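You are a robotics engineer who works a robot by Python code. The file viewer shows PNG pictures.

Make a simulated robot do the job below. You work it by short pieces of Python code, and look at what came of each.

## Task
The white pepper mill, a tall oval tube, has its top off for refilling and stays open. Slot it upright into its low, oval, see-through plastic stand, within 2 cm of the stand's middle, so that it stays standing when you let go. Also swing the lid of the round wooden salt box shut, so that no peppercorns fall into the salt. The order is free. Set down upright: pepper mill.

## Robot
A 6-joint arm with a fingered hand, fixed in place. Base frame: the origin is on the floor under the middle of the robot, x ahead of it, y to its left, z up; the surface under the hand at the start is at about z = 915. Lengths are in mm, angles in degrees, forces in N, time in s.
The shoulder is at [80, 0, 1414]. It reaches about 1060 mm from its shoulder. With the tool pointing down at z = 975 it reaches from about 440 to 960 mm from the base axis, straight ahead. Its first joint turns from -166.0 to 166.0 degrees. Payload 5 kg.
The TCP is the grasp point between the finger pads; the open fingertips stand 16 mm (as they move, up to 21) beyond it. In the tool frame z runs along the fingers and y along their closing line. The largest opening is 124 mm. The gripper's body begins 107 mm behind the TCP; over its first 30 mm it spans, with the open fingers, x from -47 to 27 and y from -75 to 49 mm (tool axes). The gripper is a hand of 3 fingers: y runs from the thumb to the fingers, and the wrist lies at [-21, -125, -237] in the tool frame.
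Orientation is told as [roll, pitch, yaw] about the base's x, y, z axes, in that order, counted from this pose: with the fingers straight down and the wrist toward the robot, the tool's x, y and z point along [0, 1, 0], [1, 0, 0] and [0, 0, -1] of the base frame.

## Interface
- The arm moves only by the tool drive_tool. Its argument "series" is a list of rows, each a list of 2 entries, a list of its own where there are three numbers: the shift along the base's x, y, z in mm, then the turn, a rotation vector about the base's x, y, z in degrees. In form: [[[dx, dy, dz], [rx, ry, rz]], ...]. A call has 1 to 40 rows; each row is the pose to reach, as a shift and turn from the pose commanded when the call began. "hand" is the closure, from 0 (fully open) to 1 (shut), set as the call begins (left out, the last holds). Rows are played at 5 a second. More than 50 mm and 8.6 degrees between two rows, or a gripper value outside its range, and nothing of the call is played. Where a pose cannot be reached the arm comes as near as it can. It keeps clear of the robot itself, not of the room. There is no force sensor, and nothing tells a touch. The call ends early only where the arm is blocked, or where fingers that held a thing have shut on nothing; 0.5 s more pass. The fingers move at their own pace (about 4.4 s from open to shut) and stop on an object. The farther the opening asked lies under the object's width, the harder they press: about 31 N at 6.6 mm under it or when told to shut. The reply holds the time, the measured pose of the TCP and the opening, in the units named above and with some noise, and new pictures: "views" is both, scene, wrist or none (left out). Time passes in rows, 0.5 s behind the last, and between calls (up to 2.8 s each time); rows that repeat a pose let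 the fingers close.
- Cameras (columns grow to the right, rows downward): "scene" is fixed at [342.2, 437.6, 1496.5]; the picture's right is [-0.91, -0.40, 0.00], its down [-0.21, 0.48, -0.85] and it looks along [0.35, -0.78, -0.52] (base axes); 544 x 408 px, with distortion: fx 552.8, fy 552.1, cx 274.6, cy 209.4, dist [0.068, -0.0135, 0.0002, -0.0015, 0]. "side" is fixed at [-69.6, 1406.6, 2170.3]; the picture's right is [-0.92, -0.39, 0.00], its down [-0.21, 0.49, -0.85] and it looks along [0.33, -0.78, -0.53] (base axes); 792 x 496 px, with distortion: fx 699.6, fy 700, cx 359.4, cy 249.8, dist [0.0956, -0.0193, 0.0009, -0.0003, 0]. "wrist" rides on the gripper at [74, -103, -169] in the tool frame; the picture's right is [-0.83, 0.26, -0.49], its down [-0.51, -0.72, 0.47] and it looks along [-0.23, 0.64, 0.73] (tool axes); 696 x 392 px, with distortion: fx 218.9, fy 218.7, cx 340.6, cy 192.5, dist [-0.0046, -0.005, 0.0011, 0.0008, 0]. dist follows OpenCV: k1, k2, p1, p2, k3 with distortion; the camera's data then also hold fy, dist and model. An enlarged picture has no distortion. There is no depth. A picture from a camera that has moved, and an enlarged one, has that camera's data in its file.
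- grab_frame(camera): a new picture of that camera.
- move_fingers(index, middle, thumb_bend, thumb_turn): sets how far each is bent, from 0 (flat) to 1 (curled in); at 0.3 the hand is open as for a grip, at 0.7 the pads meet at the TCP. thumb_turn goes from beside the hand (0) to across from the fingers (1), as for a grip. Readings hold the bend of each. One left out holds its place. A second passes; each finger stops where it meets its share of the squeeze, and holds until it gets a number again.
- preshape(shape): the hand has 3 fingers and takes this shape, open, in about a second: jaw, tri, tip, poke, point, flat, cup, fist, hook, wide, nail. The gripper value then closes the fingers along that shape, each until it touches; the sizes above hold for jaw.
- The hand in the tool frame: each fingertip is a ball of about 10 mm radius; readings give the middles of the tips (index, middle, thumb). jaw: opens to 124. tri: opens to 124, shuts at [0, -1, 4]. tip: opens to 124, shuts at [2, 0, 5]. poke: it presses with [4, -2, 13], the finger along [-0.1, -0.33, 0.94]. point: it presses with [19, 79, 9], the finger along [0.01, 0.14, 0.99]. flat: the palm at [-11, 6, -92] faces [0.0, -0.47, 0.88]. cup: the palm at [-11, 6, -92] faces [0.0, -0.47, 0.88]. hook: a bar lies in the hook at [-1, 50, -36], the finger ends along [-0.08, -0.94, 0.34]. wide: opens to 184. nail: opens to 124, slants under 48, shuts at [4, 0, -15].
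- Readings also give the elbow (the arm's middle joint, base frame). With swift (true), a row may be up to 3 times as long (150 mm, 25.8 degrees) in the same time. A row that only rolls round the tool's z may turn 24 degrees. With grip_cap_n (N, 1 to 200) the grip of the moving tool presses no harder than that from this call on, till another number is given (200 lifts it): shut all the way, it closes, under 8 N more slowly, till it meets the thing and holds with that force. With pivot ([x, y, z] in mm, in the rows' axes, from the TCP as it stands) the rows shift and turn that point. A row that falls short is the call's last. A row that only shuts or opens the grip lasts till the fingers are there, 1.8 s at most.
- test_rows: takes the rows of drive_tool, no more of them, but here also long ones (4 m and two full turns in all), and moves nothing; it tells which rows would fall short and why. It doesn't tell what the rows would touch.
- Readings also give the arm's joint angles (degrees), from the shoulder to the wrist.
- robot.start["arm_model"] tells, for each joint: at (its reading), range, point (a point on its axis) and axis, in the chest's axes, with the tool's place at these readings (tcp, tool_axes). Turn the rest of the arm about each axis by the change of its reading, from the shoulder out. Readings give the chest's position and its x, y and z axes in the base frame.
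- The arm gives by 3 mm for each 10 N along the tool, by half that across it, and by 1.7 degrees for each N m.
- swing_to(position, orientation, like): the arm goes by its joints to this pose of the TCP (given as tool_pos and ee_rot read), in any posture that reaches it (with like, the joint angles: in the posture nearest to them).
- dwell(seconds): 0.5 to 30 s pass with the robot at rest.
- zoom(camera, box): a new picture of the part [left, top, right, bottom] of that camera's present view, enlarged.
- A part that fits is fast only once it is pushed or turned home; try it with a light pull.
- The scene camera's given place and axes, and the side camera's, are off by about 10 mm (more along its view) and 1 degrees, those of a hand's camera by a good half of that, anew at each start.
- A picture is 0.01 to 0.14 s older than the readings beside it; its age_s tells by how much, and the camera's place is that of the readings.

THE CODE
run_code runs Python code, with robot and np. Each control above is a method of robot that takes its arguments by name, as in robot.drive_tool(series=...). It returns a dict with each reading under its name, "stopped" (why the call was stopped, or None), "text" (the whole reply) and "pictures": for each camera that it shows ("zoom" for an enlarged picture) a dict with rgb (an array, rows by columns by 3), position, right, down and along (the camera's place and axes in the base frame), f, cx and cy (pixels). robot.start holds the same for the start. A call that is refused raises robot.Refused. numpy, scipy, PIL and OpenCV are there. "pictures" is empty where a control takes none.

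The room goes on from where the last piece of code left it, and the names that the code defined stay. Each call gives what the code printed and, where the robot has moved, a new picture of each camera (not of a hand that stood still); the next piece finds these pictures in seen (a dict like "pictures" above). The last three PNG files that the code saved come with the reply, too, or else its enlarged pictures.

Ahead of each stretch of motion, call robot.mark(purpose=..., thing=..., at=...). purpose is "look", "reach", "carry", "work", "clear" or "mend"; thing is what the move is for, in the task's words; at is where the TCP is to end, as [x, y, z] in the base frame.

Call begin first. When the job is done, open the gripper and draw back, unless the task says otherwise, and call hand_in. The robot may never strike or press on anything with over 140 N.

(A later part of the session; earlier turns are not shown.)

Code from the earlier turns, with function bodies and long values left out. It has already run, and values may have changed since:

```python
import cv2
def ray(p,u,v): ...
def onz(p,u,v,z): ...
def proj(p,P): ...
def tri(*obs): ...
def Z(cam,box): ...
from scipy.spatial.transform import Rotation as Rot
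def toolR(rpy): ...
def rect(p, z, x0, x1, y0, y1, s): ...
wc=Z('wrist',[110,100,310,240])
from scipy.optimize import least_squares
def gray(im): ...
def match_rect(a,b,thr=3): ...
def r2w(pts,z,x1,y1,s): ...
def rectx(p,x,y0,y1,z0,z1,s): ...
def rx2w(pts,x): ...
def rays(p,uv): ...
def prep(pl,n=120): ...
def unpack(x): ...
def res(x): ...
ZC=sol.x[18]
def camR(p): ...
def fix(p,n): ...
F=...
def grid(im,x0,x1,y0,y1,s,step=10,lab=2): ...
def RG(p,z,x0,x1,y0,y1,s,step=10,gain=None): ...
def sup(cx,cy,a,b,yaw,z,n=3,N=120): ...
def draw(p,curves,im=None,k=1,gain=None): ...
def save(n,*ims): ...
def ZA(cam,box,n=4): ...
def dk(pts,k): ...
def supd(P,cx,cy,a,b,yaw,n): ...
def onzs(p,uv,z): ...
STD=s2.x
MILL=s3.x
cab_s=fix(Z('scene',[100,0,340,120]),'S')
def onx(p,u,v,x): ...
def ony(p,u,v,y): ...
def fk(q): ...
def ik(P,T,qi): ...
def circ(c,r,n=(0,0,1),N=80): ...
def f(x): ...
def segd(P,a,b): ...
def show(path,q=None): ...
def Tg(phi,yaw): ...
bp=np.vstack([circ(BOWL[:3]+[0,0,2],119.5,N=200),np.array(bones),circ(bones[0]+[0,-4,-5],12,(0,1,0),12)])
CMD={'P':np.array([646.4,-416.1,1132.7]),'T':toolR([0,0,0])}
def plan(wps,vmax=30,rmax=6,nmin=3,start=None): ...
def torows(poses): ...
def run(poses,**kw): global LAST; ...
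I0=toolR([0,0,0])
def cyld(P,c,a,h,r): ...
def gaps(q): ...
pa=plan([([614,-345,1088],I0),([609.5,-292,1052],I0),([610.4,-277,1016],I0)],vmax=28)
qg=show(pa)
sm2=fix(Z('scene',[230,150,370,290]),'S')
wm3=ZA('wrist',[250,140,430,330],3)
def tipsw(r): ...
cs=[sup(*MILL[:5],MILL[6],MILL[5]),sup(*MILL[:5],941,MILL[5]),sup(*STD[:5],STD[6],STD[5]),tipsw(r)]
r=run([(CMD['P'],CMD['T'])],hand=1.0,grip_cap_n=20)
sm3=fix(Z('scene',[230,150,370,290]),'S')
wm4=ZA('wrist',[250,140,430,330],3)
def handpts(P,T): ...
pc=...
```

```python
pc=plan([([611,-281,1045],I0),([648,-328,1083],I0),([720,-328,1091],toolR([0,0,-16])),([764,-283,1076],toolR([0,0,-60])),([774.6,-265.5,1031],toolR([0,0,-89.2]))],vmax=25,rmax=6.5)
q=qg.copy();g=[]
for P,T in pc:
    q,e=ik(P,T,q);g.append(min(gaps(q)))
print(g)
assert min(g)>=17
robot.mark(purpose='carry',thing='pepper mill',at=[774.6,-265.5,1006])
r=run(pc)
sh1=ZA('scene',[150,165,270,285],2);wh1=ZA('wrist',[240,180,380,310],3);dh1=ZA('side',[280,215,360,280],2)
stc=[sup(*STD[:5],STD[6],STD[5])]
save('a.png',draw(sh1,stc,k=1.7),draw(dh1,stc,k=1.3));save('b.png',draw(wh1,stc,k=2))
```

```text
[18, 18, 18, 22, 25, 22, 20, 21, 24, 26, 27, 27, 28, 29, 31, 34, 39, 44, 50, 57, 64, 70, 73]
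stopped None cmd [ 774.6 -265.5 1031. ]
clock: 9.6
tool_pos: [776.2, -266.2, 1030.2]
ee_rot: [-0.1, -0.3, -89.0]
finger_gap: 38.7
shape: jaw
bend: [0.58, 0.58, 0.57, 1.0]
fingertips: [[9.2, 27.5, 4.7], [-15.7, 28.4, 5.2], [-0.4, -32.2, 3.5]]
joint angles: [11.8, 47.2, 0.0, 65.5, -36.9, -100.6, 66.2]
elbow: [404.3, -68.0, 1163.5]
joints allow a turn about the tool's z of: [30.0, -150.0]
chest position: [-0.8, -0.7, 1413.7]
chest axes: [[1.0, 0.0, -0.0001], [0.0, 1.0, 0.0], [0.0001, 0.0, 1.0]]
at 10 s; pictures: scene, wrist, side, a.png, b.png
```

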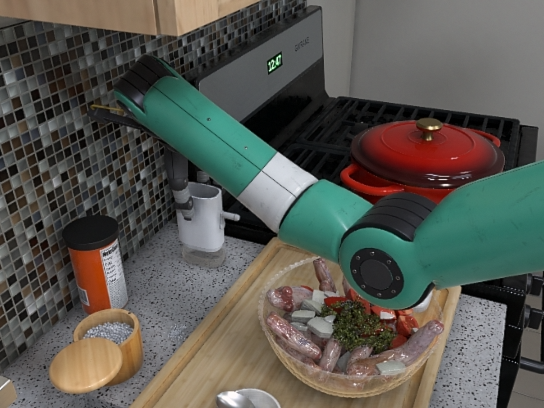

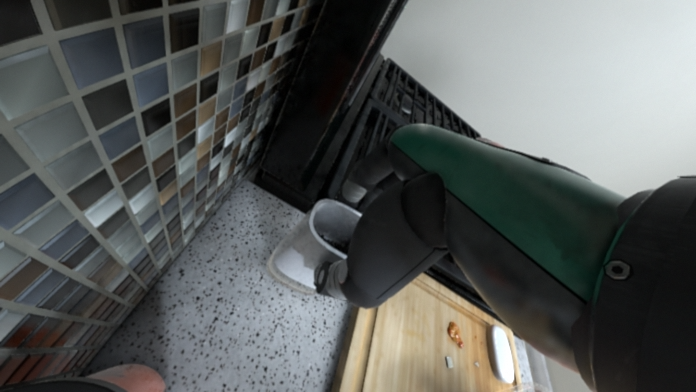

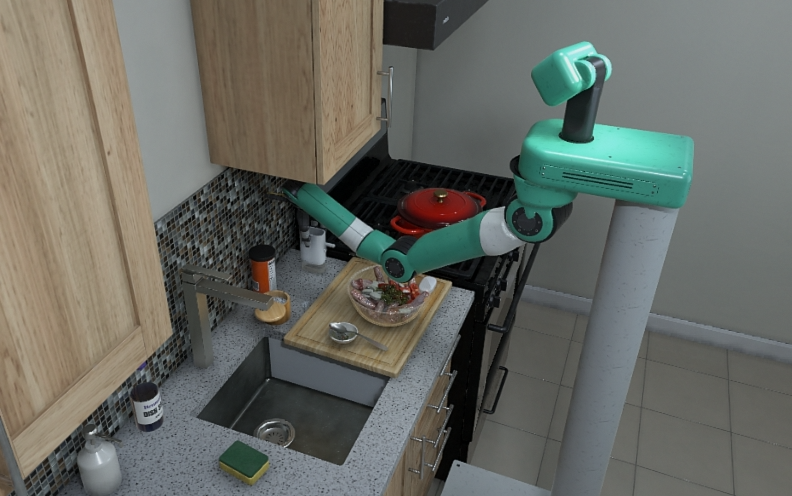

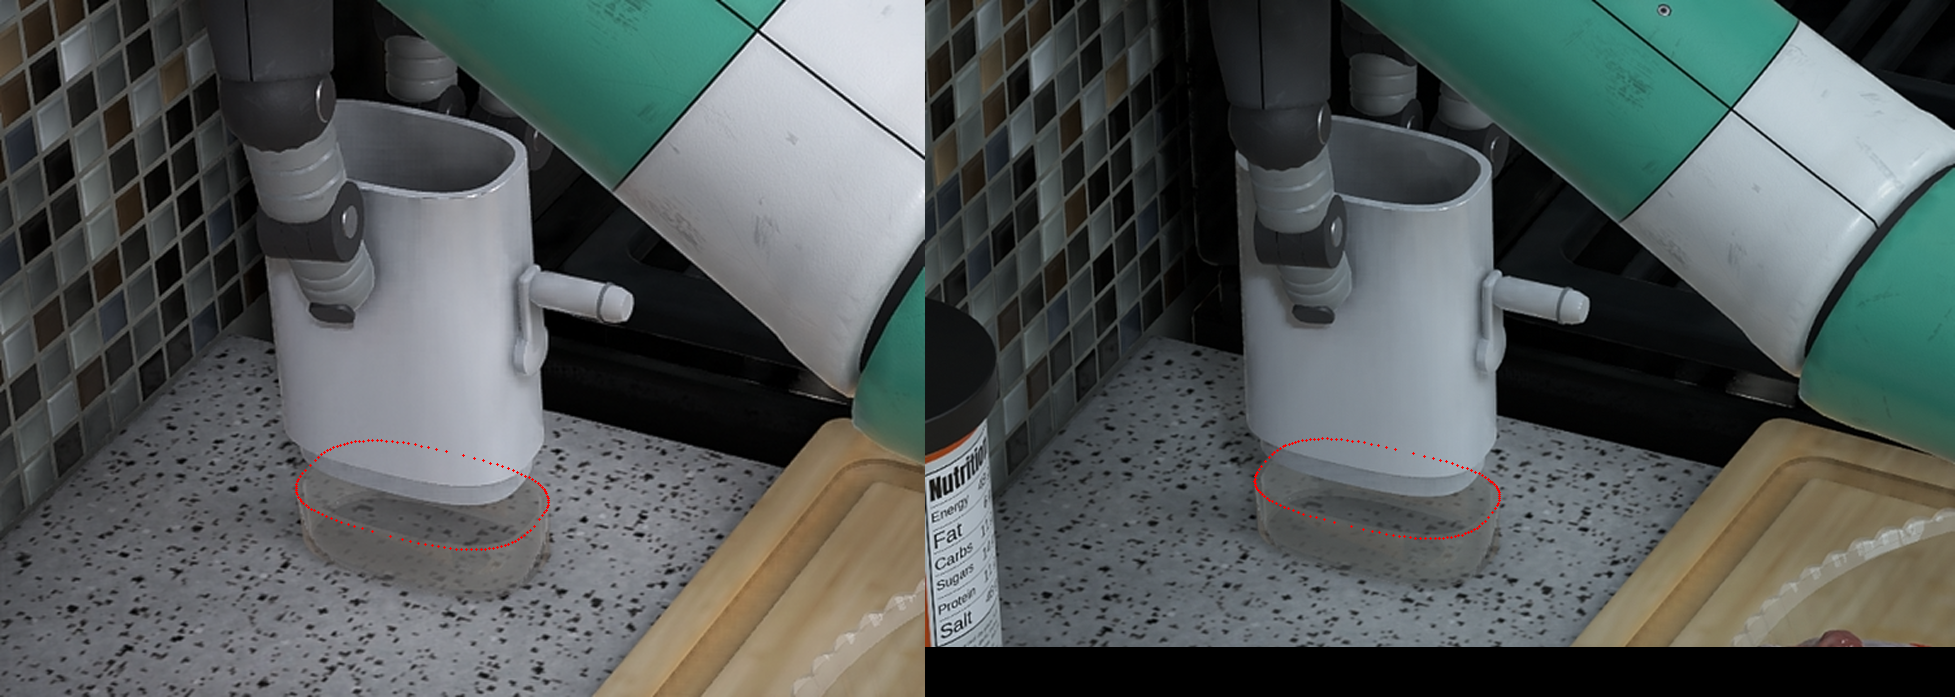

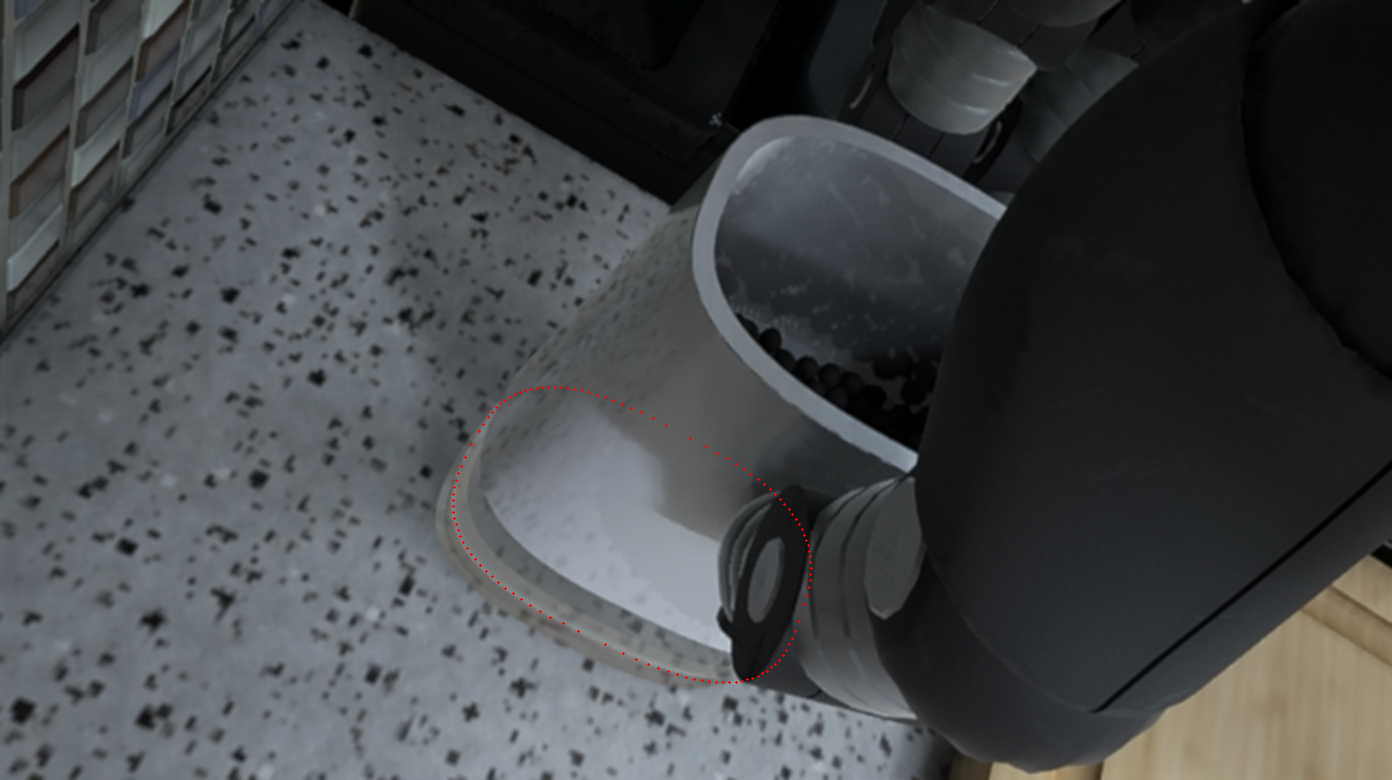

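```python
REF=fix(wc,'W')
def refine(p,box=(690,895,-340,-60),s=0.5):
    def nrm(im):
        g=gray(im).astype(np.float32);g=g/(cv2.GaussianBlur(g,(0,0),15)+3)*140;return cv2.cvtColor(np.clip(g,0,255).astype(np.uint8),cv2.COLOR_GRAY2RGB)
    a=nrm(rect(p,ZC,*box,s));b=nrm(rect(REF,ZC,*box,s))
    pa_,pb_,H=match_rect(a,b,1.5)
    A_=r2w(pa_,ZC,box[1],box[3],s);B_=r2w(pb_,ZC,box[1],box[3],s)
    o=np.array(p['position']);d=A_-o
    def f(x):
        dd=d@Rot.from_rotvec(np.radians(x[3:])).as_matrix().T;oo=o+x[:3]
        return np.r_[((oo+dd*((ZC-oo[2])/dd[:,2])[:,None]-B_)[:,:2]/1.0).ravel(),x[:3]/1.5,x[3:]/0.2]
    s_=least_squares(f,np.zeros(6),loss='soft_l1');print('n',len(A_),'shift',np.median(B_-A_,0),np.round(s_.x,2).tolist(),np.std(s_.fun[:-6]))
    return s_.x
def adj(p,x):
    q=dict(p);q['position']=p['position']+x[:3];q['right'],q['down'],q['along']=(Rot.from_rotvec(np.radians(x[3:])).as_matrix()@camR(p)).T;return q
def samepose(p,ref):
    q=dict(p)
    for k in('position','right','down','along'): q[k]=ref[k]
    return q
wbig=ZA('wrist',[130,170,400,380],3);xx=refine(wbig);wbig=adj(wbig,xx);wh1r=samepose(wh1,wbig)
sh2=ZA('scene',[170,225,236,275],3)
def millc(x,h,a=40.5,b=23.45):
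    c=sup(0,0,a,b,0,h,2.83);return c@Rot.from_rotvec(np.radians(x[3:])).as_matrix().T+x[:3]
def onmill(p,uv,x,h):
    Rm=Rot.from_rotvec(np.radians(x[3:])).as_matrix();o=Rm.T@(np.array(p['position'])-x[:3]);d=rays(p,uv)@Rm
    return o+d*((h-o[2])/d[:,2])[:,None]
obs=[(wh1r,dk([(1000,203),(930,162),(860,127),(795,114),(745,133),(715,180),(695,230),(696,290),(725,345),(790,400),(860,447),(900,468)],2),98.8),
(wh1r,dk([(480,460),(484,495),(510,535),(570,582),(650,622),(720,648)],2),0),
(sh1,dk([(345,99),(400,105),(460,117),(505,131),(526,152),(515,175),(485,193),(440,199),(380,192)],1.7),98.8),
(sh1,dk([(287,432),(305,449),(350,466),(410,479),(470,484),(510,476),(535,457),(544,441)],1.7),0)]
def f(x): return np.concatenate([supd(onmill(p,uv,x,h),0,0,40.5,23.45,0,2.83) for p,uv,h in obs])
s5=least_squares(f,[774,-265,956,0,0,0]);print(np.round(s5.x,2).tolist(),np.std(s5.fun));MX=s5.x
cs=stc+[millc(MX,0),millc(MX,98.8),millc(MX,-11,35.5,19)]
save('a.png',draw(sh1,cs,k=1.7),draw(sh2,cs,k=1.8,gain=1.5));save('b.png',draw(wh1r,cs,k=2,gain=1.5))
```

```text
n 1132 shift [0.2 1.  0. ] [0.62, 0.19, -1.63, 0.08, 0.11, -0.06] 0.1204737293664144
[774.5, -265.06, 955.88, -0.16, -0.26, 1.77] 0.3359485905017217
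at 10 s; pictures: a.png, b.png
```

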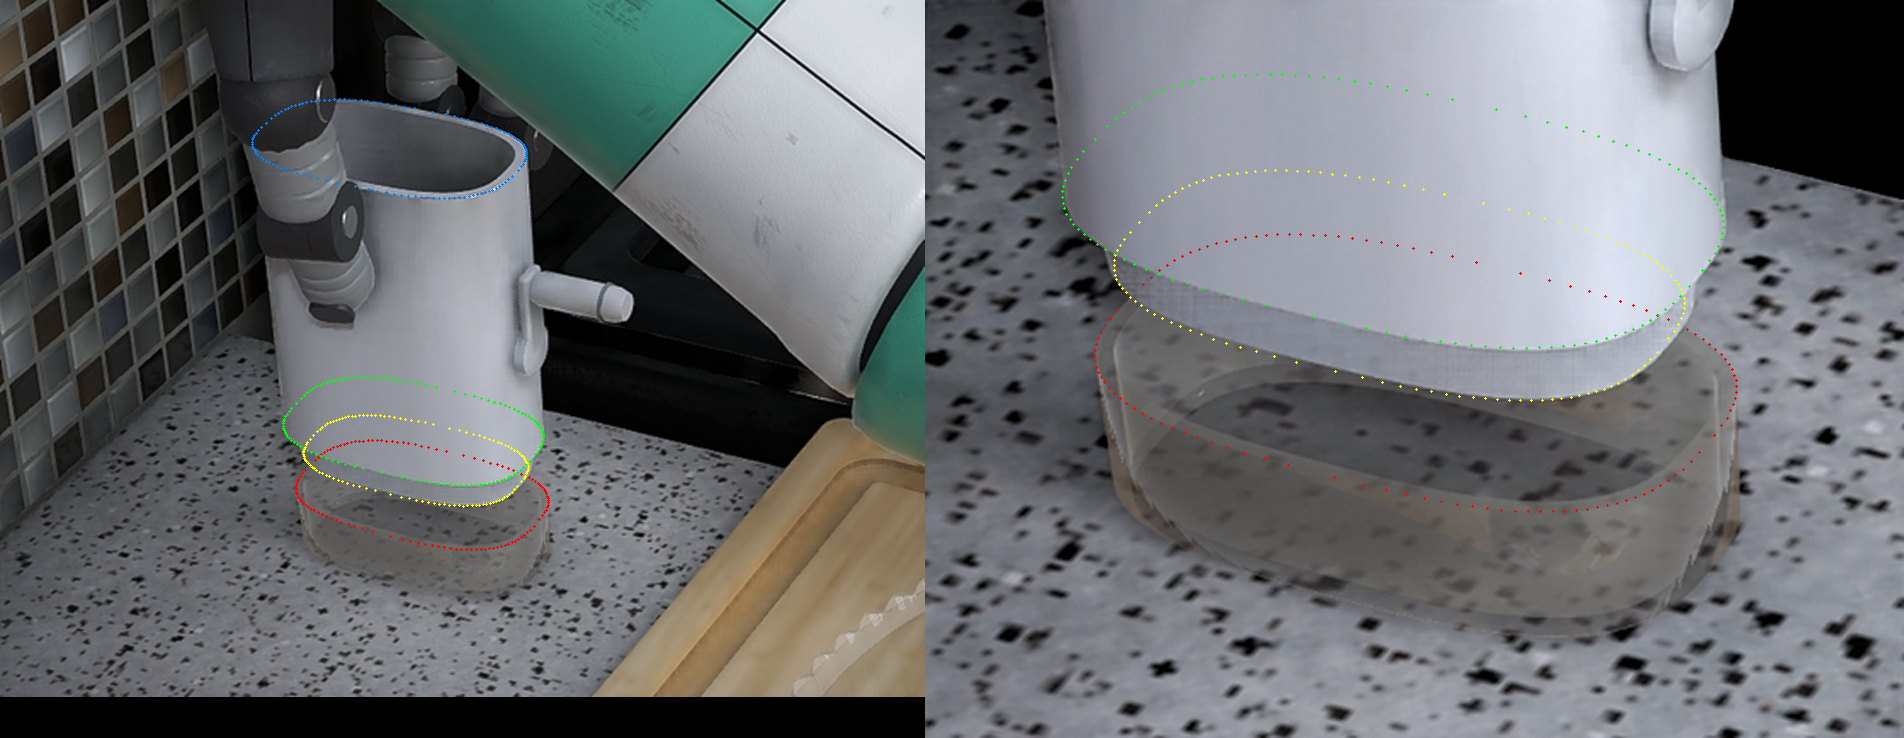

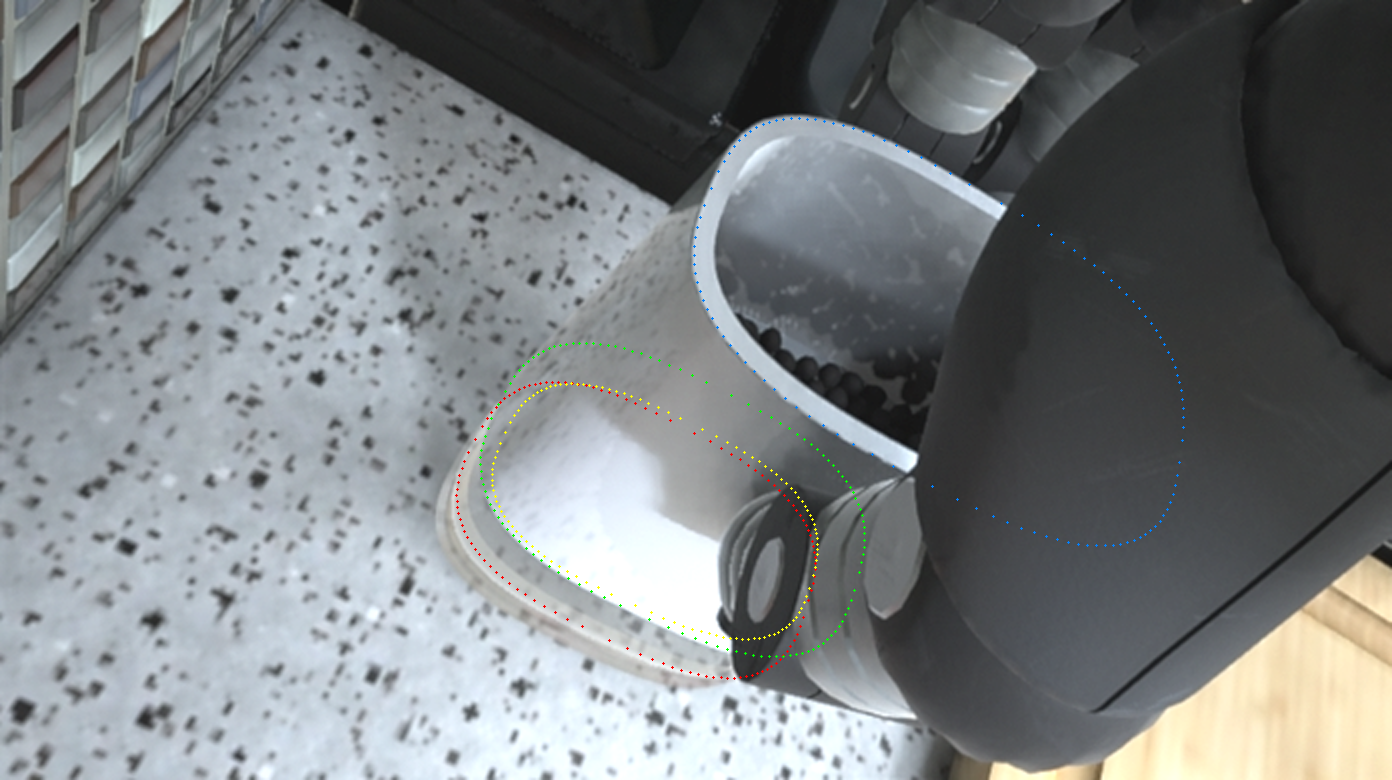

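```python
Tp=toolR([0,0,-90.4]);P_=CMD['P'].copy()
r=run([(P_+[-0.7,0,-3],toolR([0,0,-89.9])),(P_+[-1.2,0,-7],Tp),(P_+[-1.2,0,-10],Tp)])
sh3=ZA('scene',[170,225,236,275],3);wh2=ZA('wrist',[240,180,380,310],3)
wbig=ZA('wrist',[130,170,400,380],3);wbig=adj(wbig,refine(wbig));wh2=samepose(wh2,wbig)
M2=np.array([773.3,-265.05,945.9,-0.16,-0.26,0.5])
cs=stc+[millc(M2,0),millc(M2,98.8)]
save('a.png',draw(sh3,cs,k=1.8,gain=1.5),draw(wh2,cs,k=2)[:,300:1200])
# mill pose carried along with the wrist camera
Ra,Rb=camR(wh1r),camR(wh2);dR=Rb@np.linalg.inv(Ra)
print(wh2['position']+dR@(MX[:3]-wh1r['position']),np.degrees((Rot.from_matrix(dR)*Rot.from_rotvec(np.radians(MX[3:]))).as_rotvec()))
```

```text
stopped None cmd [ 773.4 -265.5 1021. ]
clock: 10.5
tool_pos: [774.9, -264.5, 1019.6]
ee_rot: [-0.2, 0.1, -90.4]
finger_gap: 38.7
shape: jaw
bend: [0.58, 0.58, 0.57, 1.0]
fingertips: [[9.2, 27.5, 4.7], [-15.7, 28.4, 5.2], [-0.4, -32.2, 3.5]]
joint angles: [11.8, 47.2, 0.0, 64.2, -36.8, -100.5, 68.0]
elbow: [404.3, -68.0, 1163.5]
joints allow a turn about the tool's z of: [30.0, -150.0]
chest position: [-0.8, -0.8, 1413.7]
chest axes: [[1.0, 0.0, -0.0002], [0.0, 1.0, 0.0], [0.0002, 0.0, 1.0]]
n 1082 shift [0.6 0.6 0. ] [1.09, 0.51, -1.2, -0.02, 0.12, 0.01] 0.12428532037237885
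[ 773.1 -264.6  946.8] [ 0.2 -0.2  0.4]
at 11 s; pictures: scene, wrist, side, a.png
```

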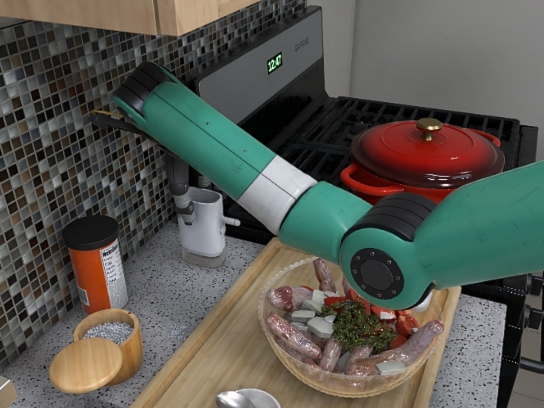

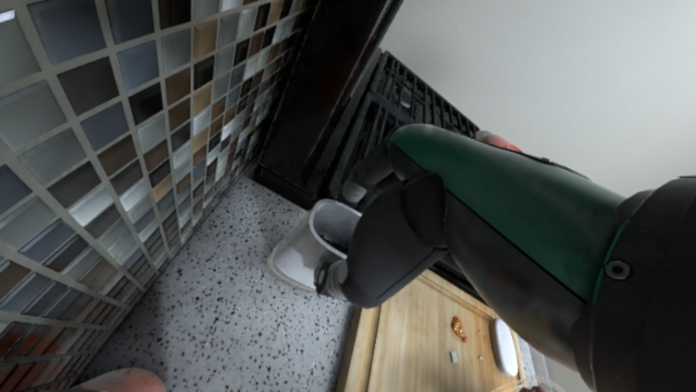

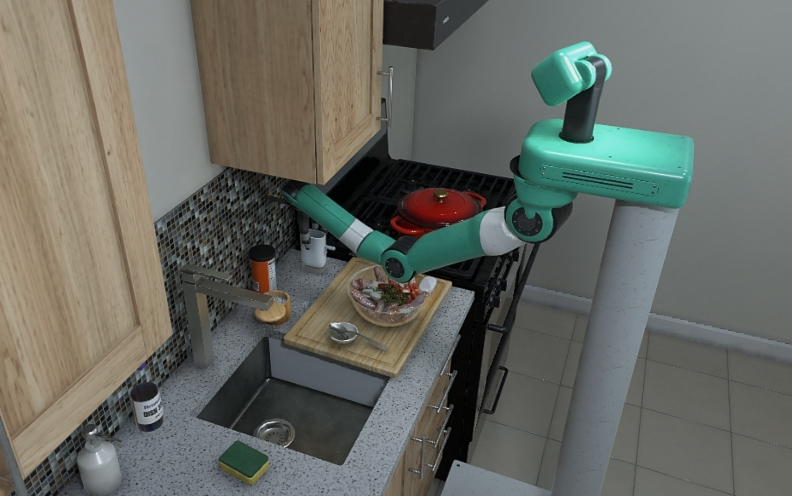

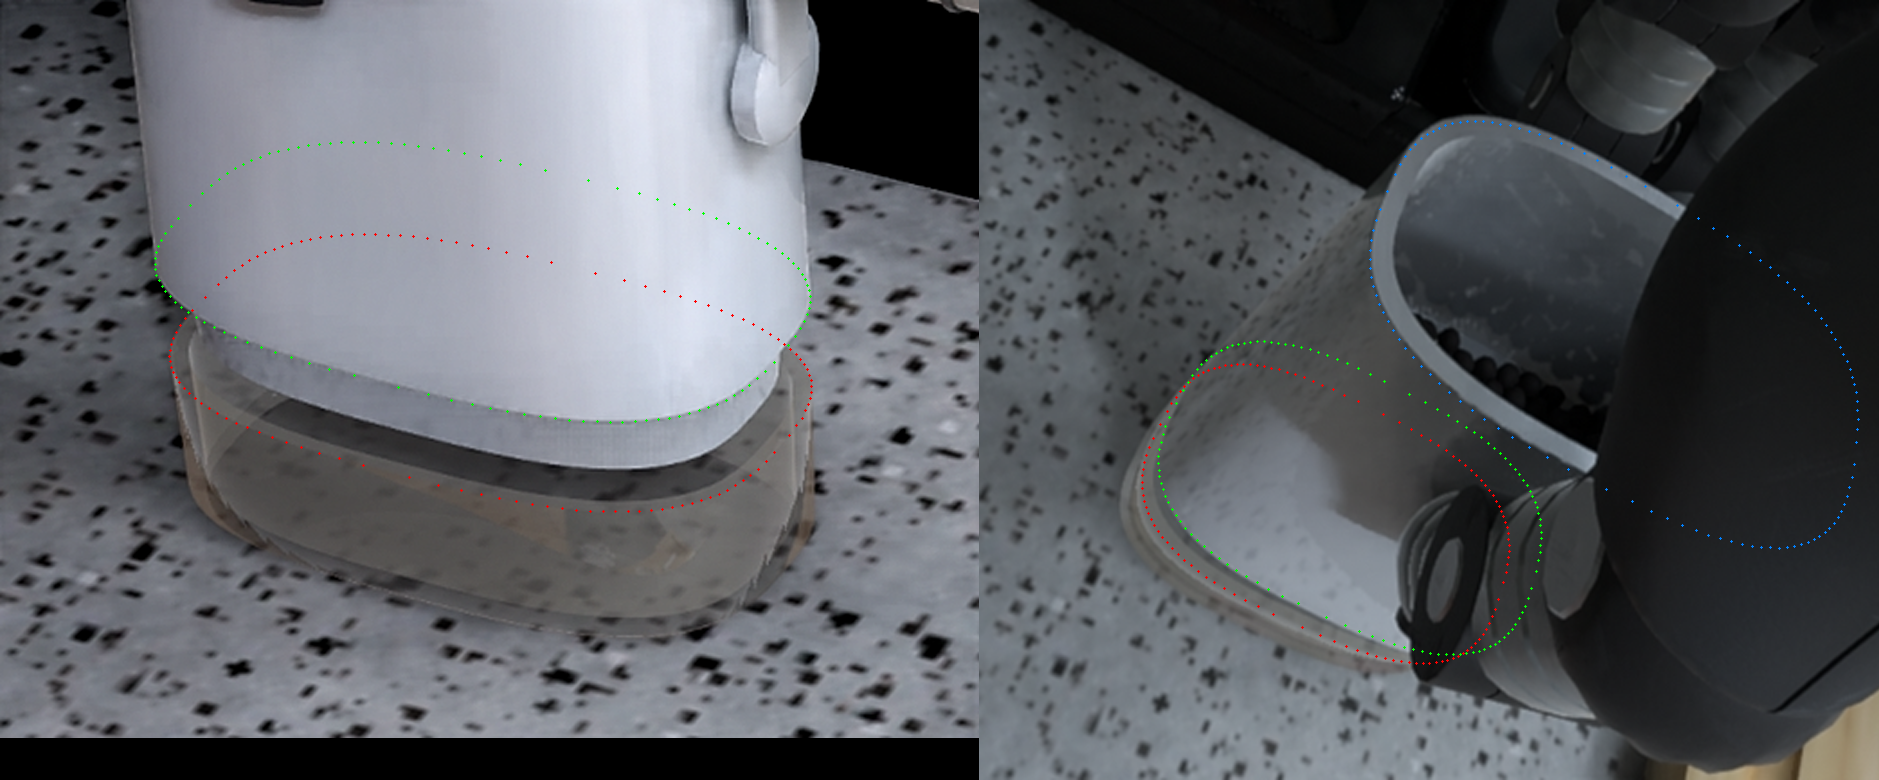

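```python
P_=CMD['P'].copy()
robot.mark(purpose='carry',thing='pepper mill',at=list(P_+[0,0,-15.5]))
r=run([(P_+[0,-0.1,-d],Tp) for d in (3,6.5,10,13,15.5)])
sh4=ZA('scene',[170,225,236,275],3);wh3=ZA('wrist',[240,180,380,310],3)
wbig=ZA('wrist',[130,170,400,380],3);wbig=adj(wbig,refine(wbig));wh3=samepose(wh3,wbig)
M2=np.array([773.3,-265.05,932.5,0,0,0.4])
cs=stc+[millc(M2,0),millc(M2,98.8)]
save('a.png',draw(sh4,[],k=1.8,gain=1.5),draw(wh3,cs,k=2)[:,300:1200])
save('b.png',draw(sh4,cs,k=1.8,gain=1.5),draw(ZA('scene',[150,165,270,285],2),cs,k=1.7))
Ra,Rb=camR(wh1r),camR(wh3);dR=Rb@np.linalg.inv(Ra)
print(wh3['position']+dR@(MX[:3]-wh1r['position']),np.degrees((Rot.from_matrix(dR)*Rot.from_rotvec(np.radians(MX[3:]))).as_rotvec()))
```

```text
stopped None cmd [ 773.4 -265.6 1005.5]
clock: 11.7
tool_pos: [774.9, -266.9, 1015.0]
ee_rot: [0.2, 0.1, -90.4]
finger_gap: 39.5
shape: jaw
bend: [0.59, 0.58, 0.57, 1.0]
fingertips: [[7.8, 28.0, 5.3], [-14.7, 27.8, 5.1], [0.1, -32.6, 3.9]]
joint angles: [11.9, 47.1, 0.0, 63.5, -36.6, -99.6, 68.8]
elbow: [404.7, -67.2, 1160.1]
joints allow a turn about the tool's z of: [30.0, -150.0]
chest position: [-1.3, 1.2, 1412.8]
chest axes: [[1.0, 0.0, 0.0007], [0.0, 1.0, -0.0003], [-0.0007, 0.0003, 1.0]]
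n 1084 shift [0.5 0.8 0. ] [0.52, 0.67, -1.16, -0.02, 0.02, 0.01] 0.12357174939318542
[ 774.5 -265.4  941.2] [ 0.2 -0.5  0.3]
at 12 s; pictures: scene, wrist, side, a.png, b.png
```

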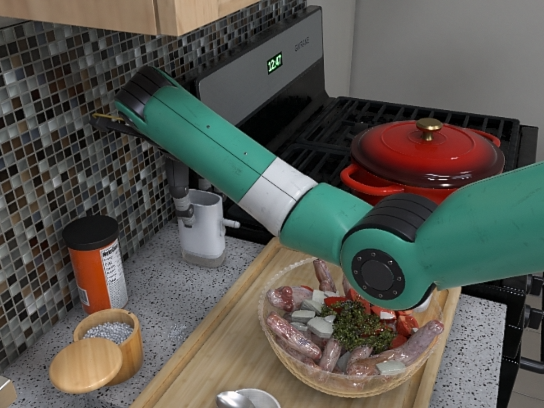

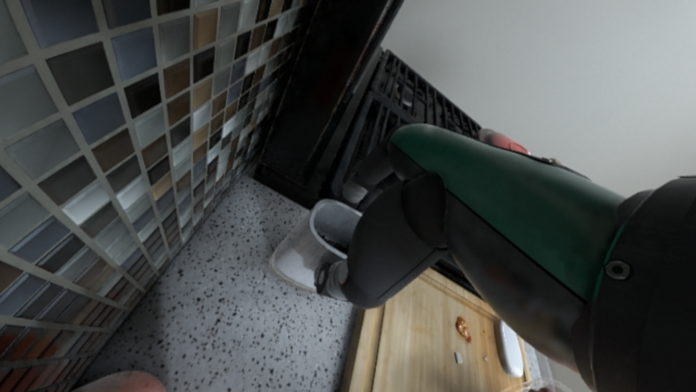

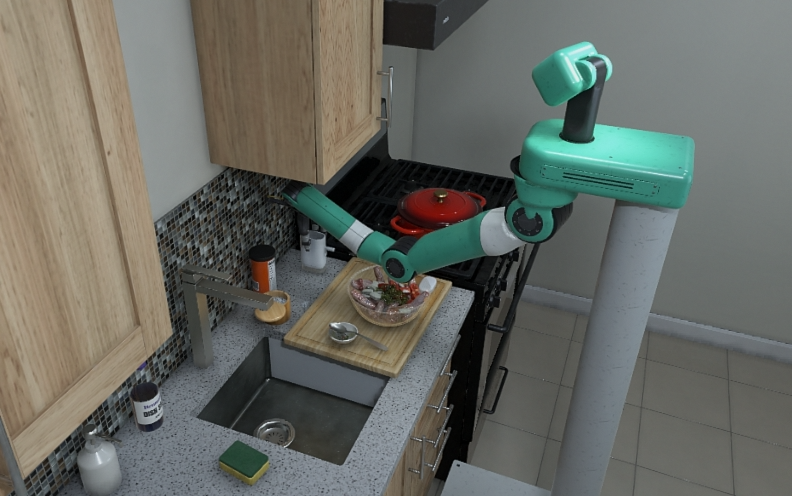

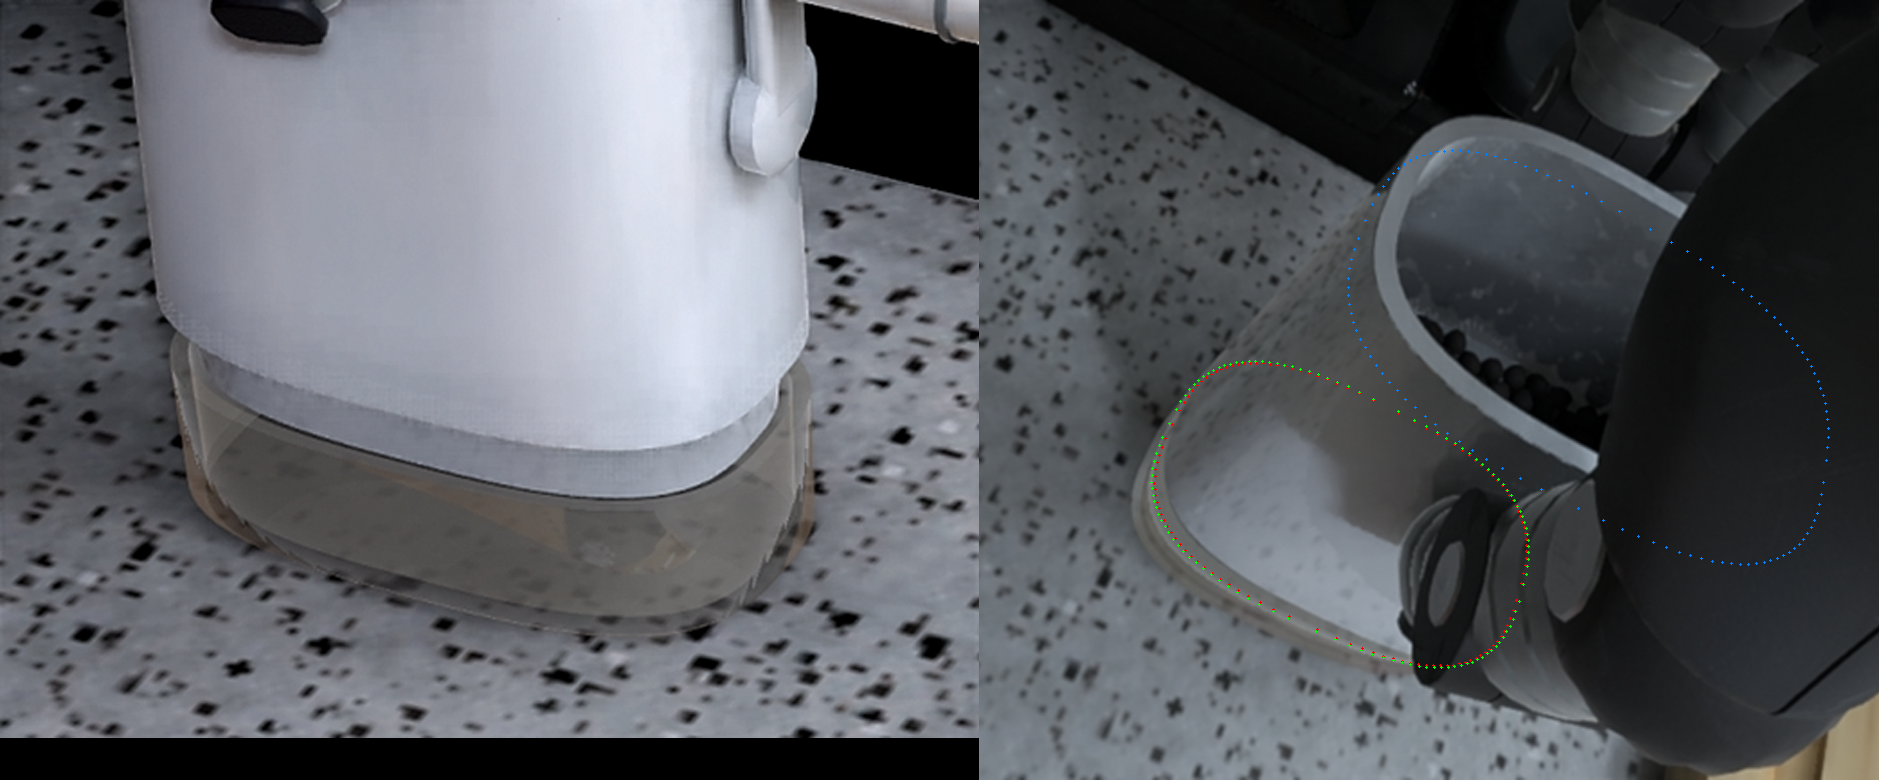

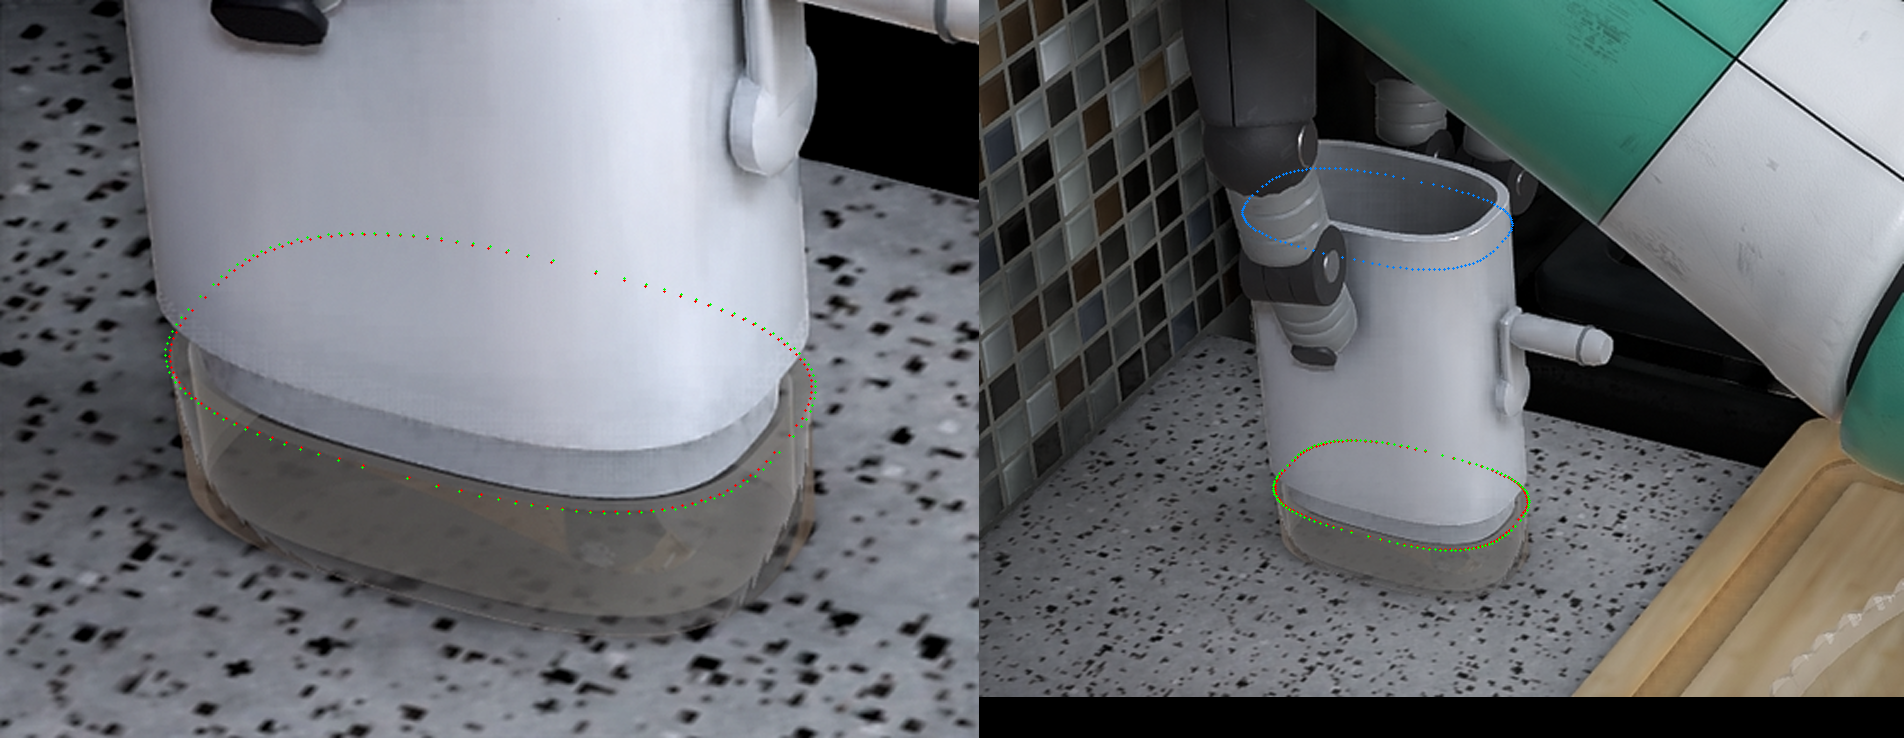

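```python
sl=ZA('scene',[176,242,200,260],3);sr=ZA('scene',[206,243,230,261],3);dl=ZA('side',[299,257,329,276],3);wl=ZA('wrist',[262,240,332,300],3)
save('a.png',draw(sl,[],k=1.7,gain=2.2),draw(sr,[],k=1.7,gain=2.2));save('b.png',draw(dl,[],k=2,gain=2.2));save('c.png',draw(wl,[],k=2.2,gain=2.2))
```

```text
at 12 s; pictures: a.png, b.png, c.png
```

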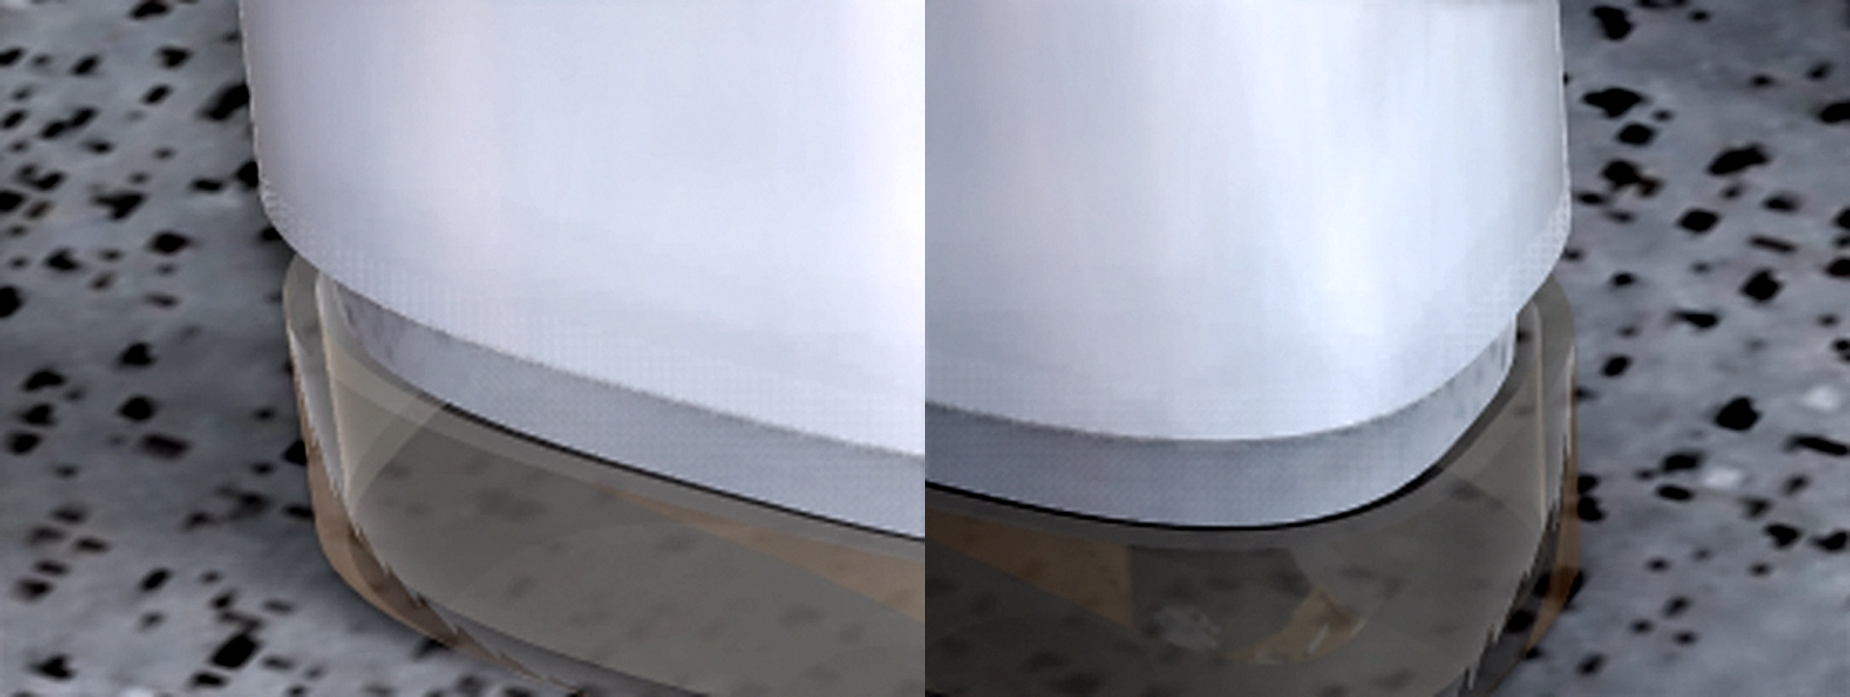

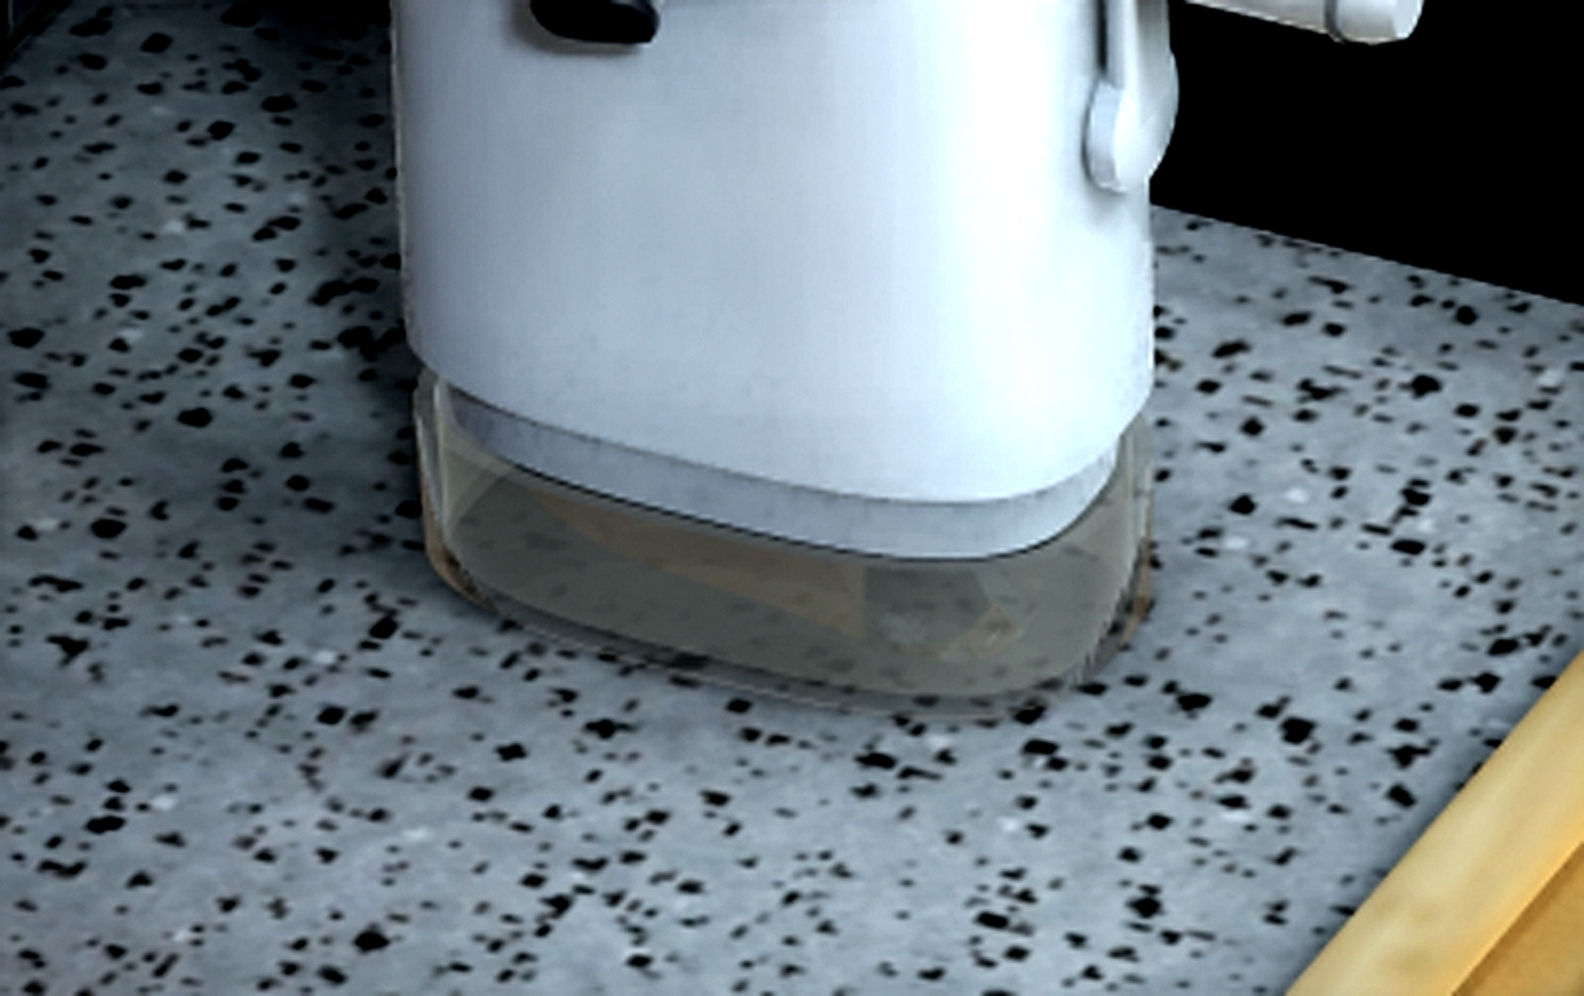

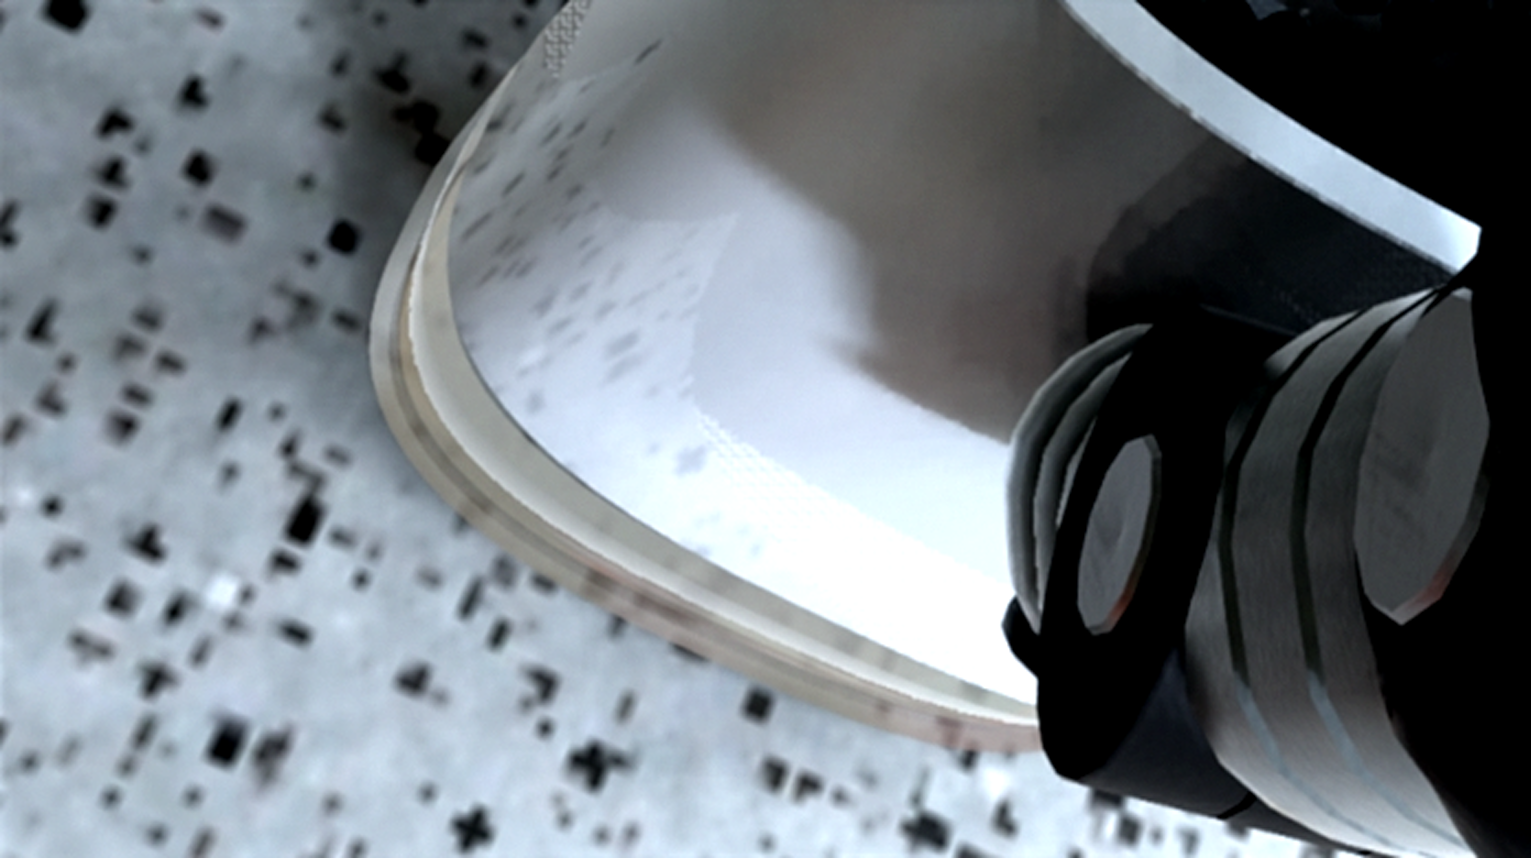

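```python
def R_(pts): return dk(np.array(pts)-[925,0],1.7)
sh5=ZA('scene',[170,180,236,230],2)
sho=[(sl,dk([(261,195),(280,235),(330,277),(400,312),(500,348),(600,378),(700,402),(800,426),(900,448)],1.7),0),
(sr,R_([(930,402),(1000,414),(1100,430),(1200,439),(1300,436),(1400,413),(1460,378),(1515,315),(1555,265),(1571,220)]),0),
(wl,dk([(462,175),(449,240),(455,320),(480,375),(540,445),(620,510),(700,558),(800,608),(900,655),(1000,693)],2.2),0),
(wh3,dk(np.array([(1680,203),(1610,162),(1540,128),(1478,115),(1428,134),(1395,183),(1376,232),(1378,290),(1407,346),(1470,401),(1540,448),(1585,471)])-[979-300,0],2),98.8)]
def f(x): return np.concatenate([supd(onmill(p,uv,x,h),0,0,40.5,23.45,0,2.83) for p,uv,h in sho])
wl=samepose(wl,wbig);sho[2]=(wl,)+sho[2][1:]
s6=least_squares(f,[774,-265,941,0,0,0]);print(np.round(s6.x,2).tolist(),np.round(s6.fun,1));M3=s6.x
foot=[(sl,dk([(340,310),(365,352),(445,401),(550,441),(650,472),(750,498),(850,522),(920,537)],1.7)),(sr,R_([(930,482),(1000,497),(1100,514),(1200,525),(1300,521),(1380,498),(1440,458),(1490,405),(1512,360)]))]
def f(x): return np.concatenate([supd(onmill(p,uv,M3,-x[1]),0,0,40.5-x[0],23.45-x[0],0,2.83) for p,uv in foot])
s7=least_squares(f,[3,9]);print('foot inset,h',np.round(s7.x,2).tolist(),np.round(s7.fun,1))
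cx,cy,a,b,yaw,n,z,w=STD
cs=[sup(cx,cy,a,b,yaw,z,n,300),sup(cx,cy,a-w,b-w,yaw,z,n,300),millc(M3,0),millc(M3,-s7.x[1],40.5-s7.x[0],23.45-s7.x[0]),millc(M3,98.8)]
save('a.png',draw(sl,cs,k=1.7,gain=2.2),draw(sr,cs,k=1.7,gain=2.2));save('c.png',draw(wl,cs,k=2.2,gain=2.2));save('b.png',draw(sh5,cs,k=2))
```

```text
[773.31, -264.7, 941.97, 0.36, 0.21, -0.12] [-0.   0.   0.  -0.1 -0.2 -0.1 -0.3 -0.4 -0.2  0.1 -0.2 -0.2  0.1  0.3  0.6  0.4 -0.2 -0.1  0.1  0.2  0.   0.2  0.2  0.1  0.1  0.1  0.1  0.1  0.  -0.2 -0.1  0.4  0.6 -0.1 -0.2 -0.   0.2  0.5 -0.
  0.1 -0.1]
foot inset,h [4.0, 9.92] [-0.   0.1 -0.1 -0.1  0.  -0.  -0.   0.1  0.  -0.1 -0.2  0.1  0.2  0.1 -0.   0.1 -0. ]
at 12 s; pictures: a.png, c.png, b.png
```

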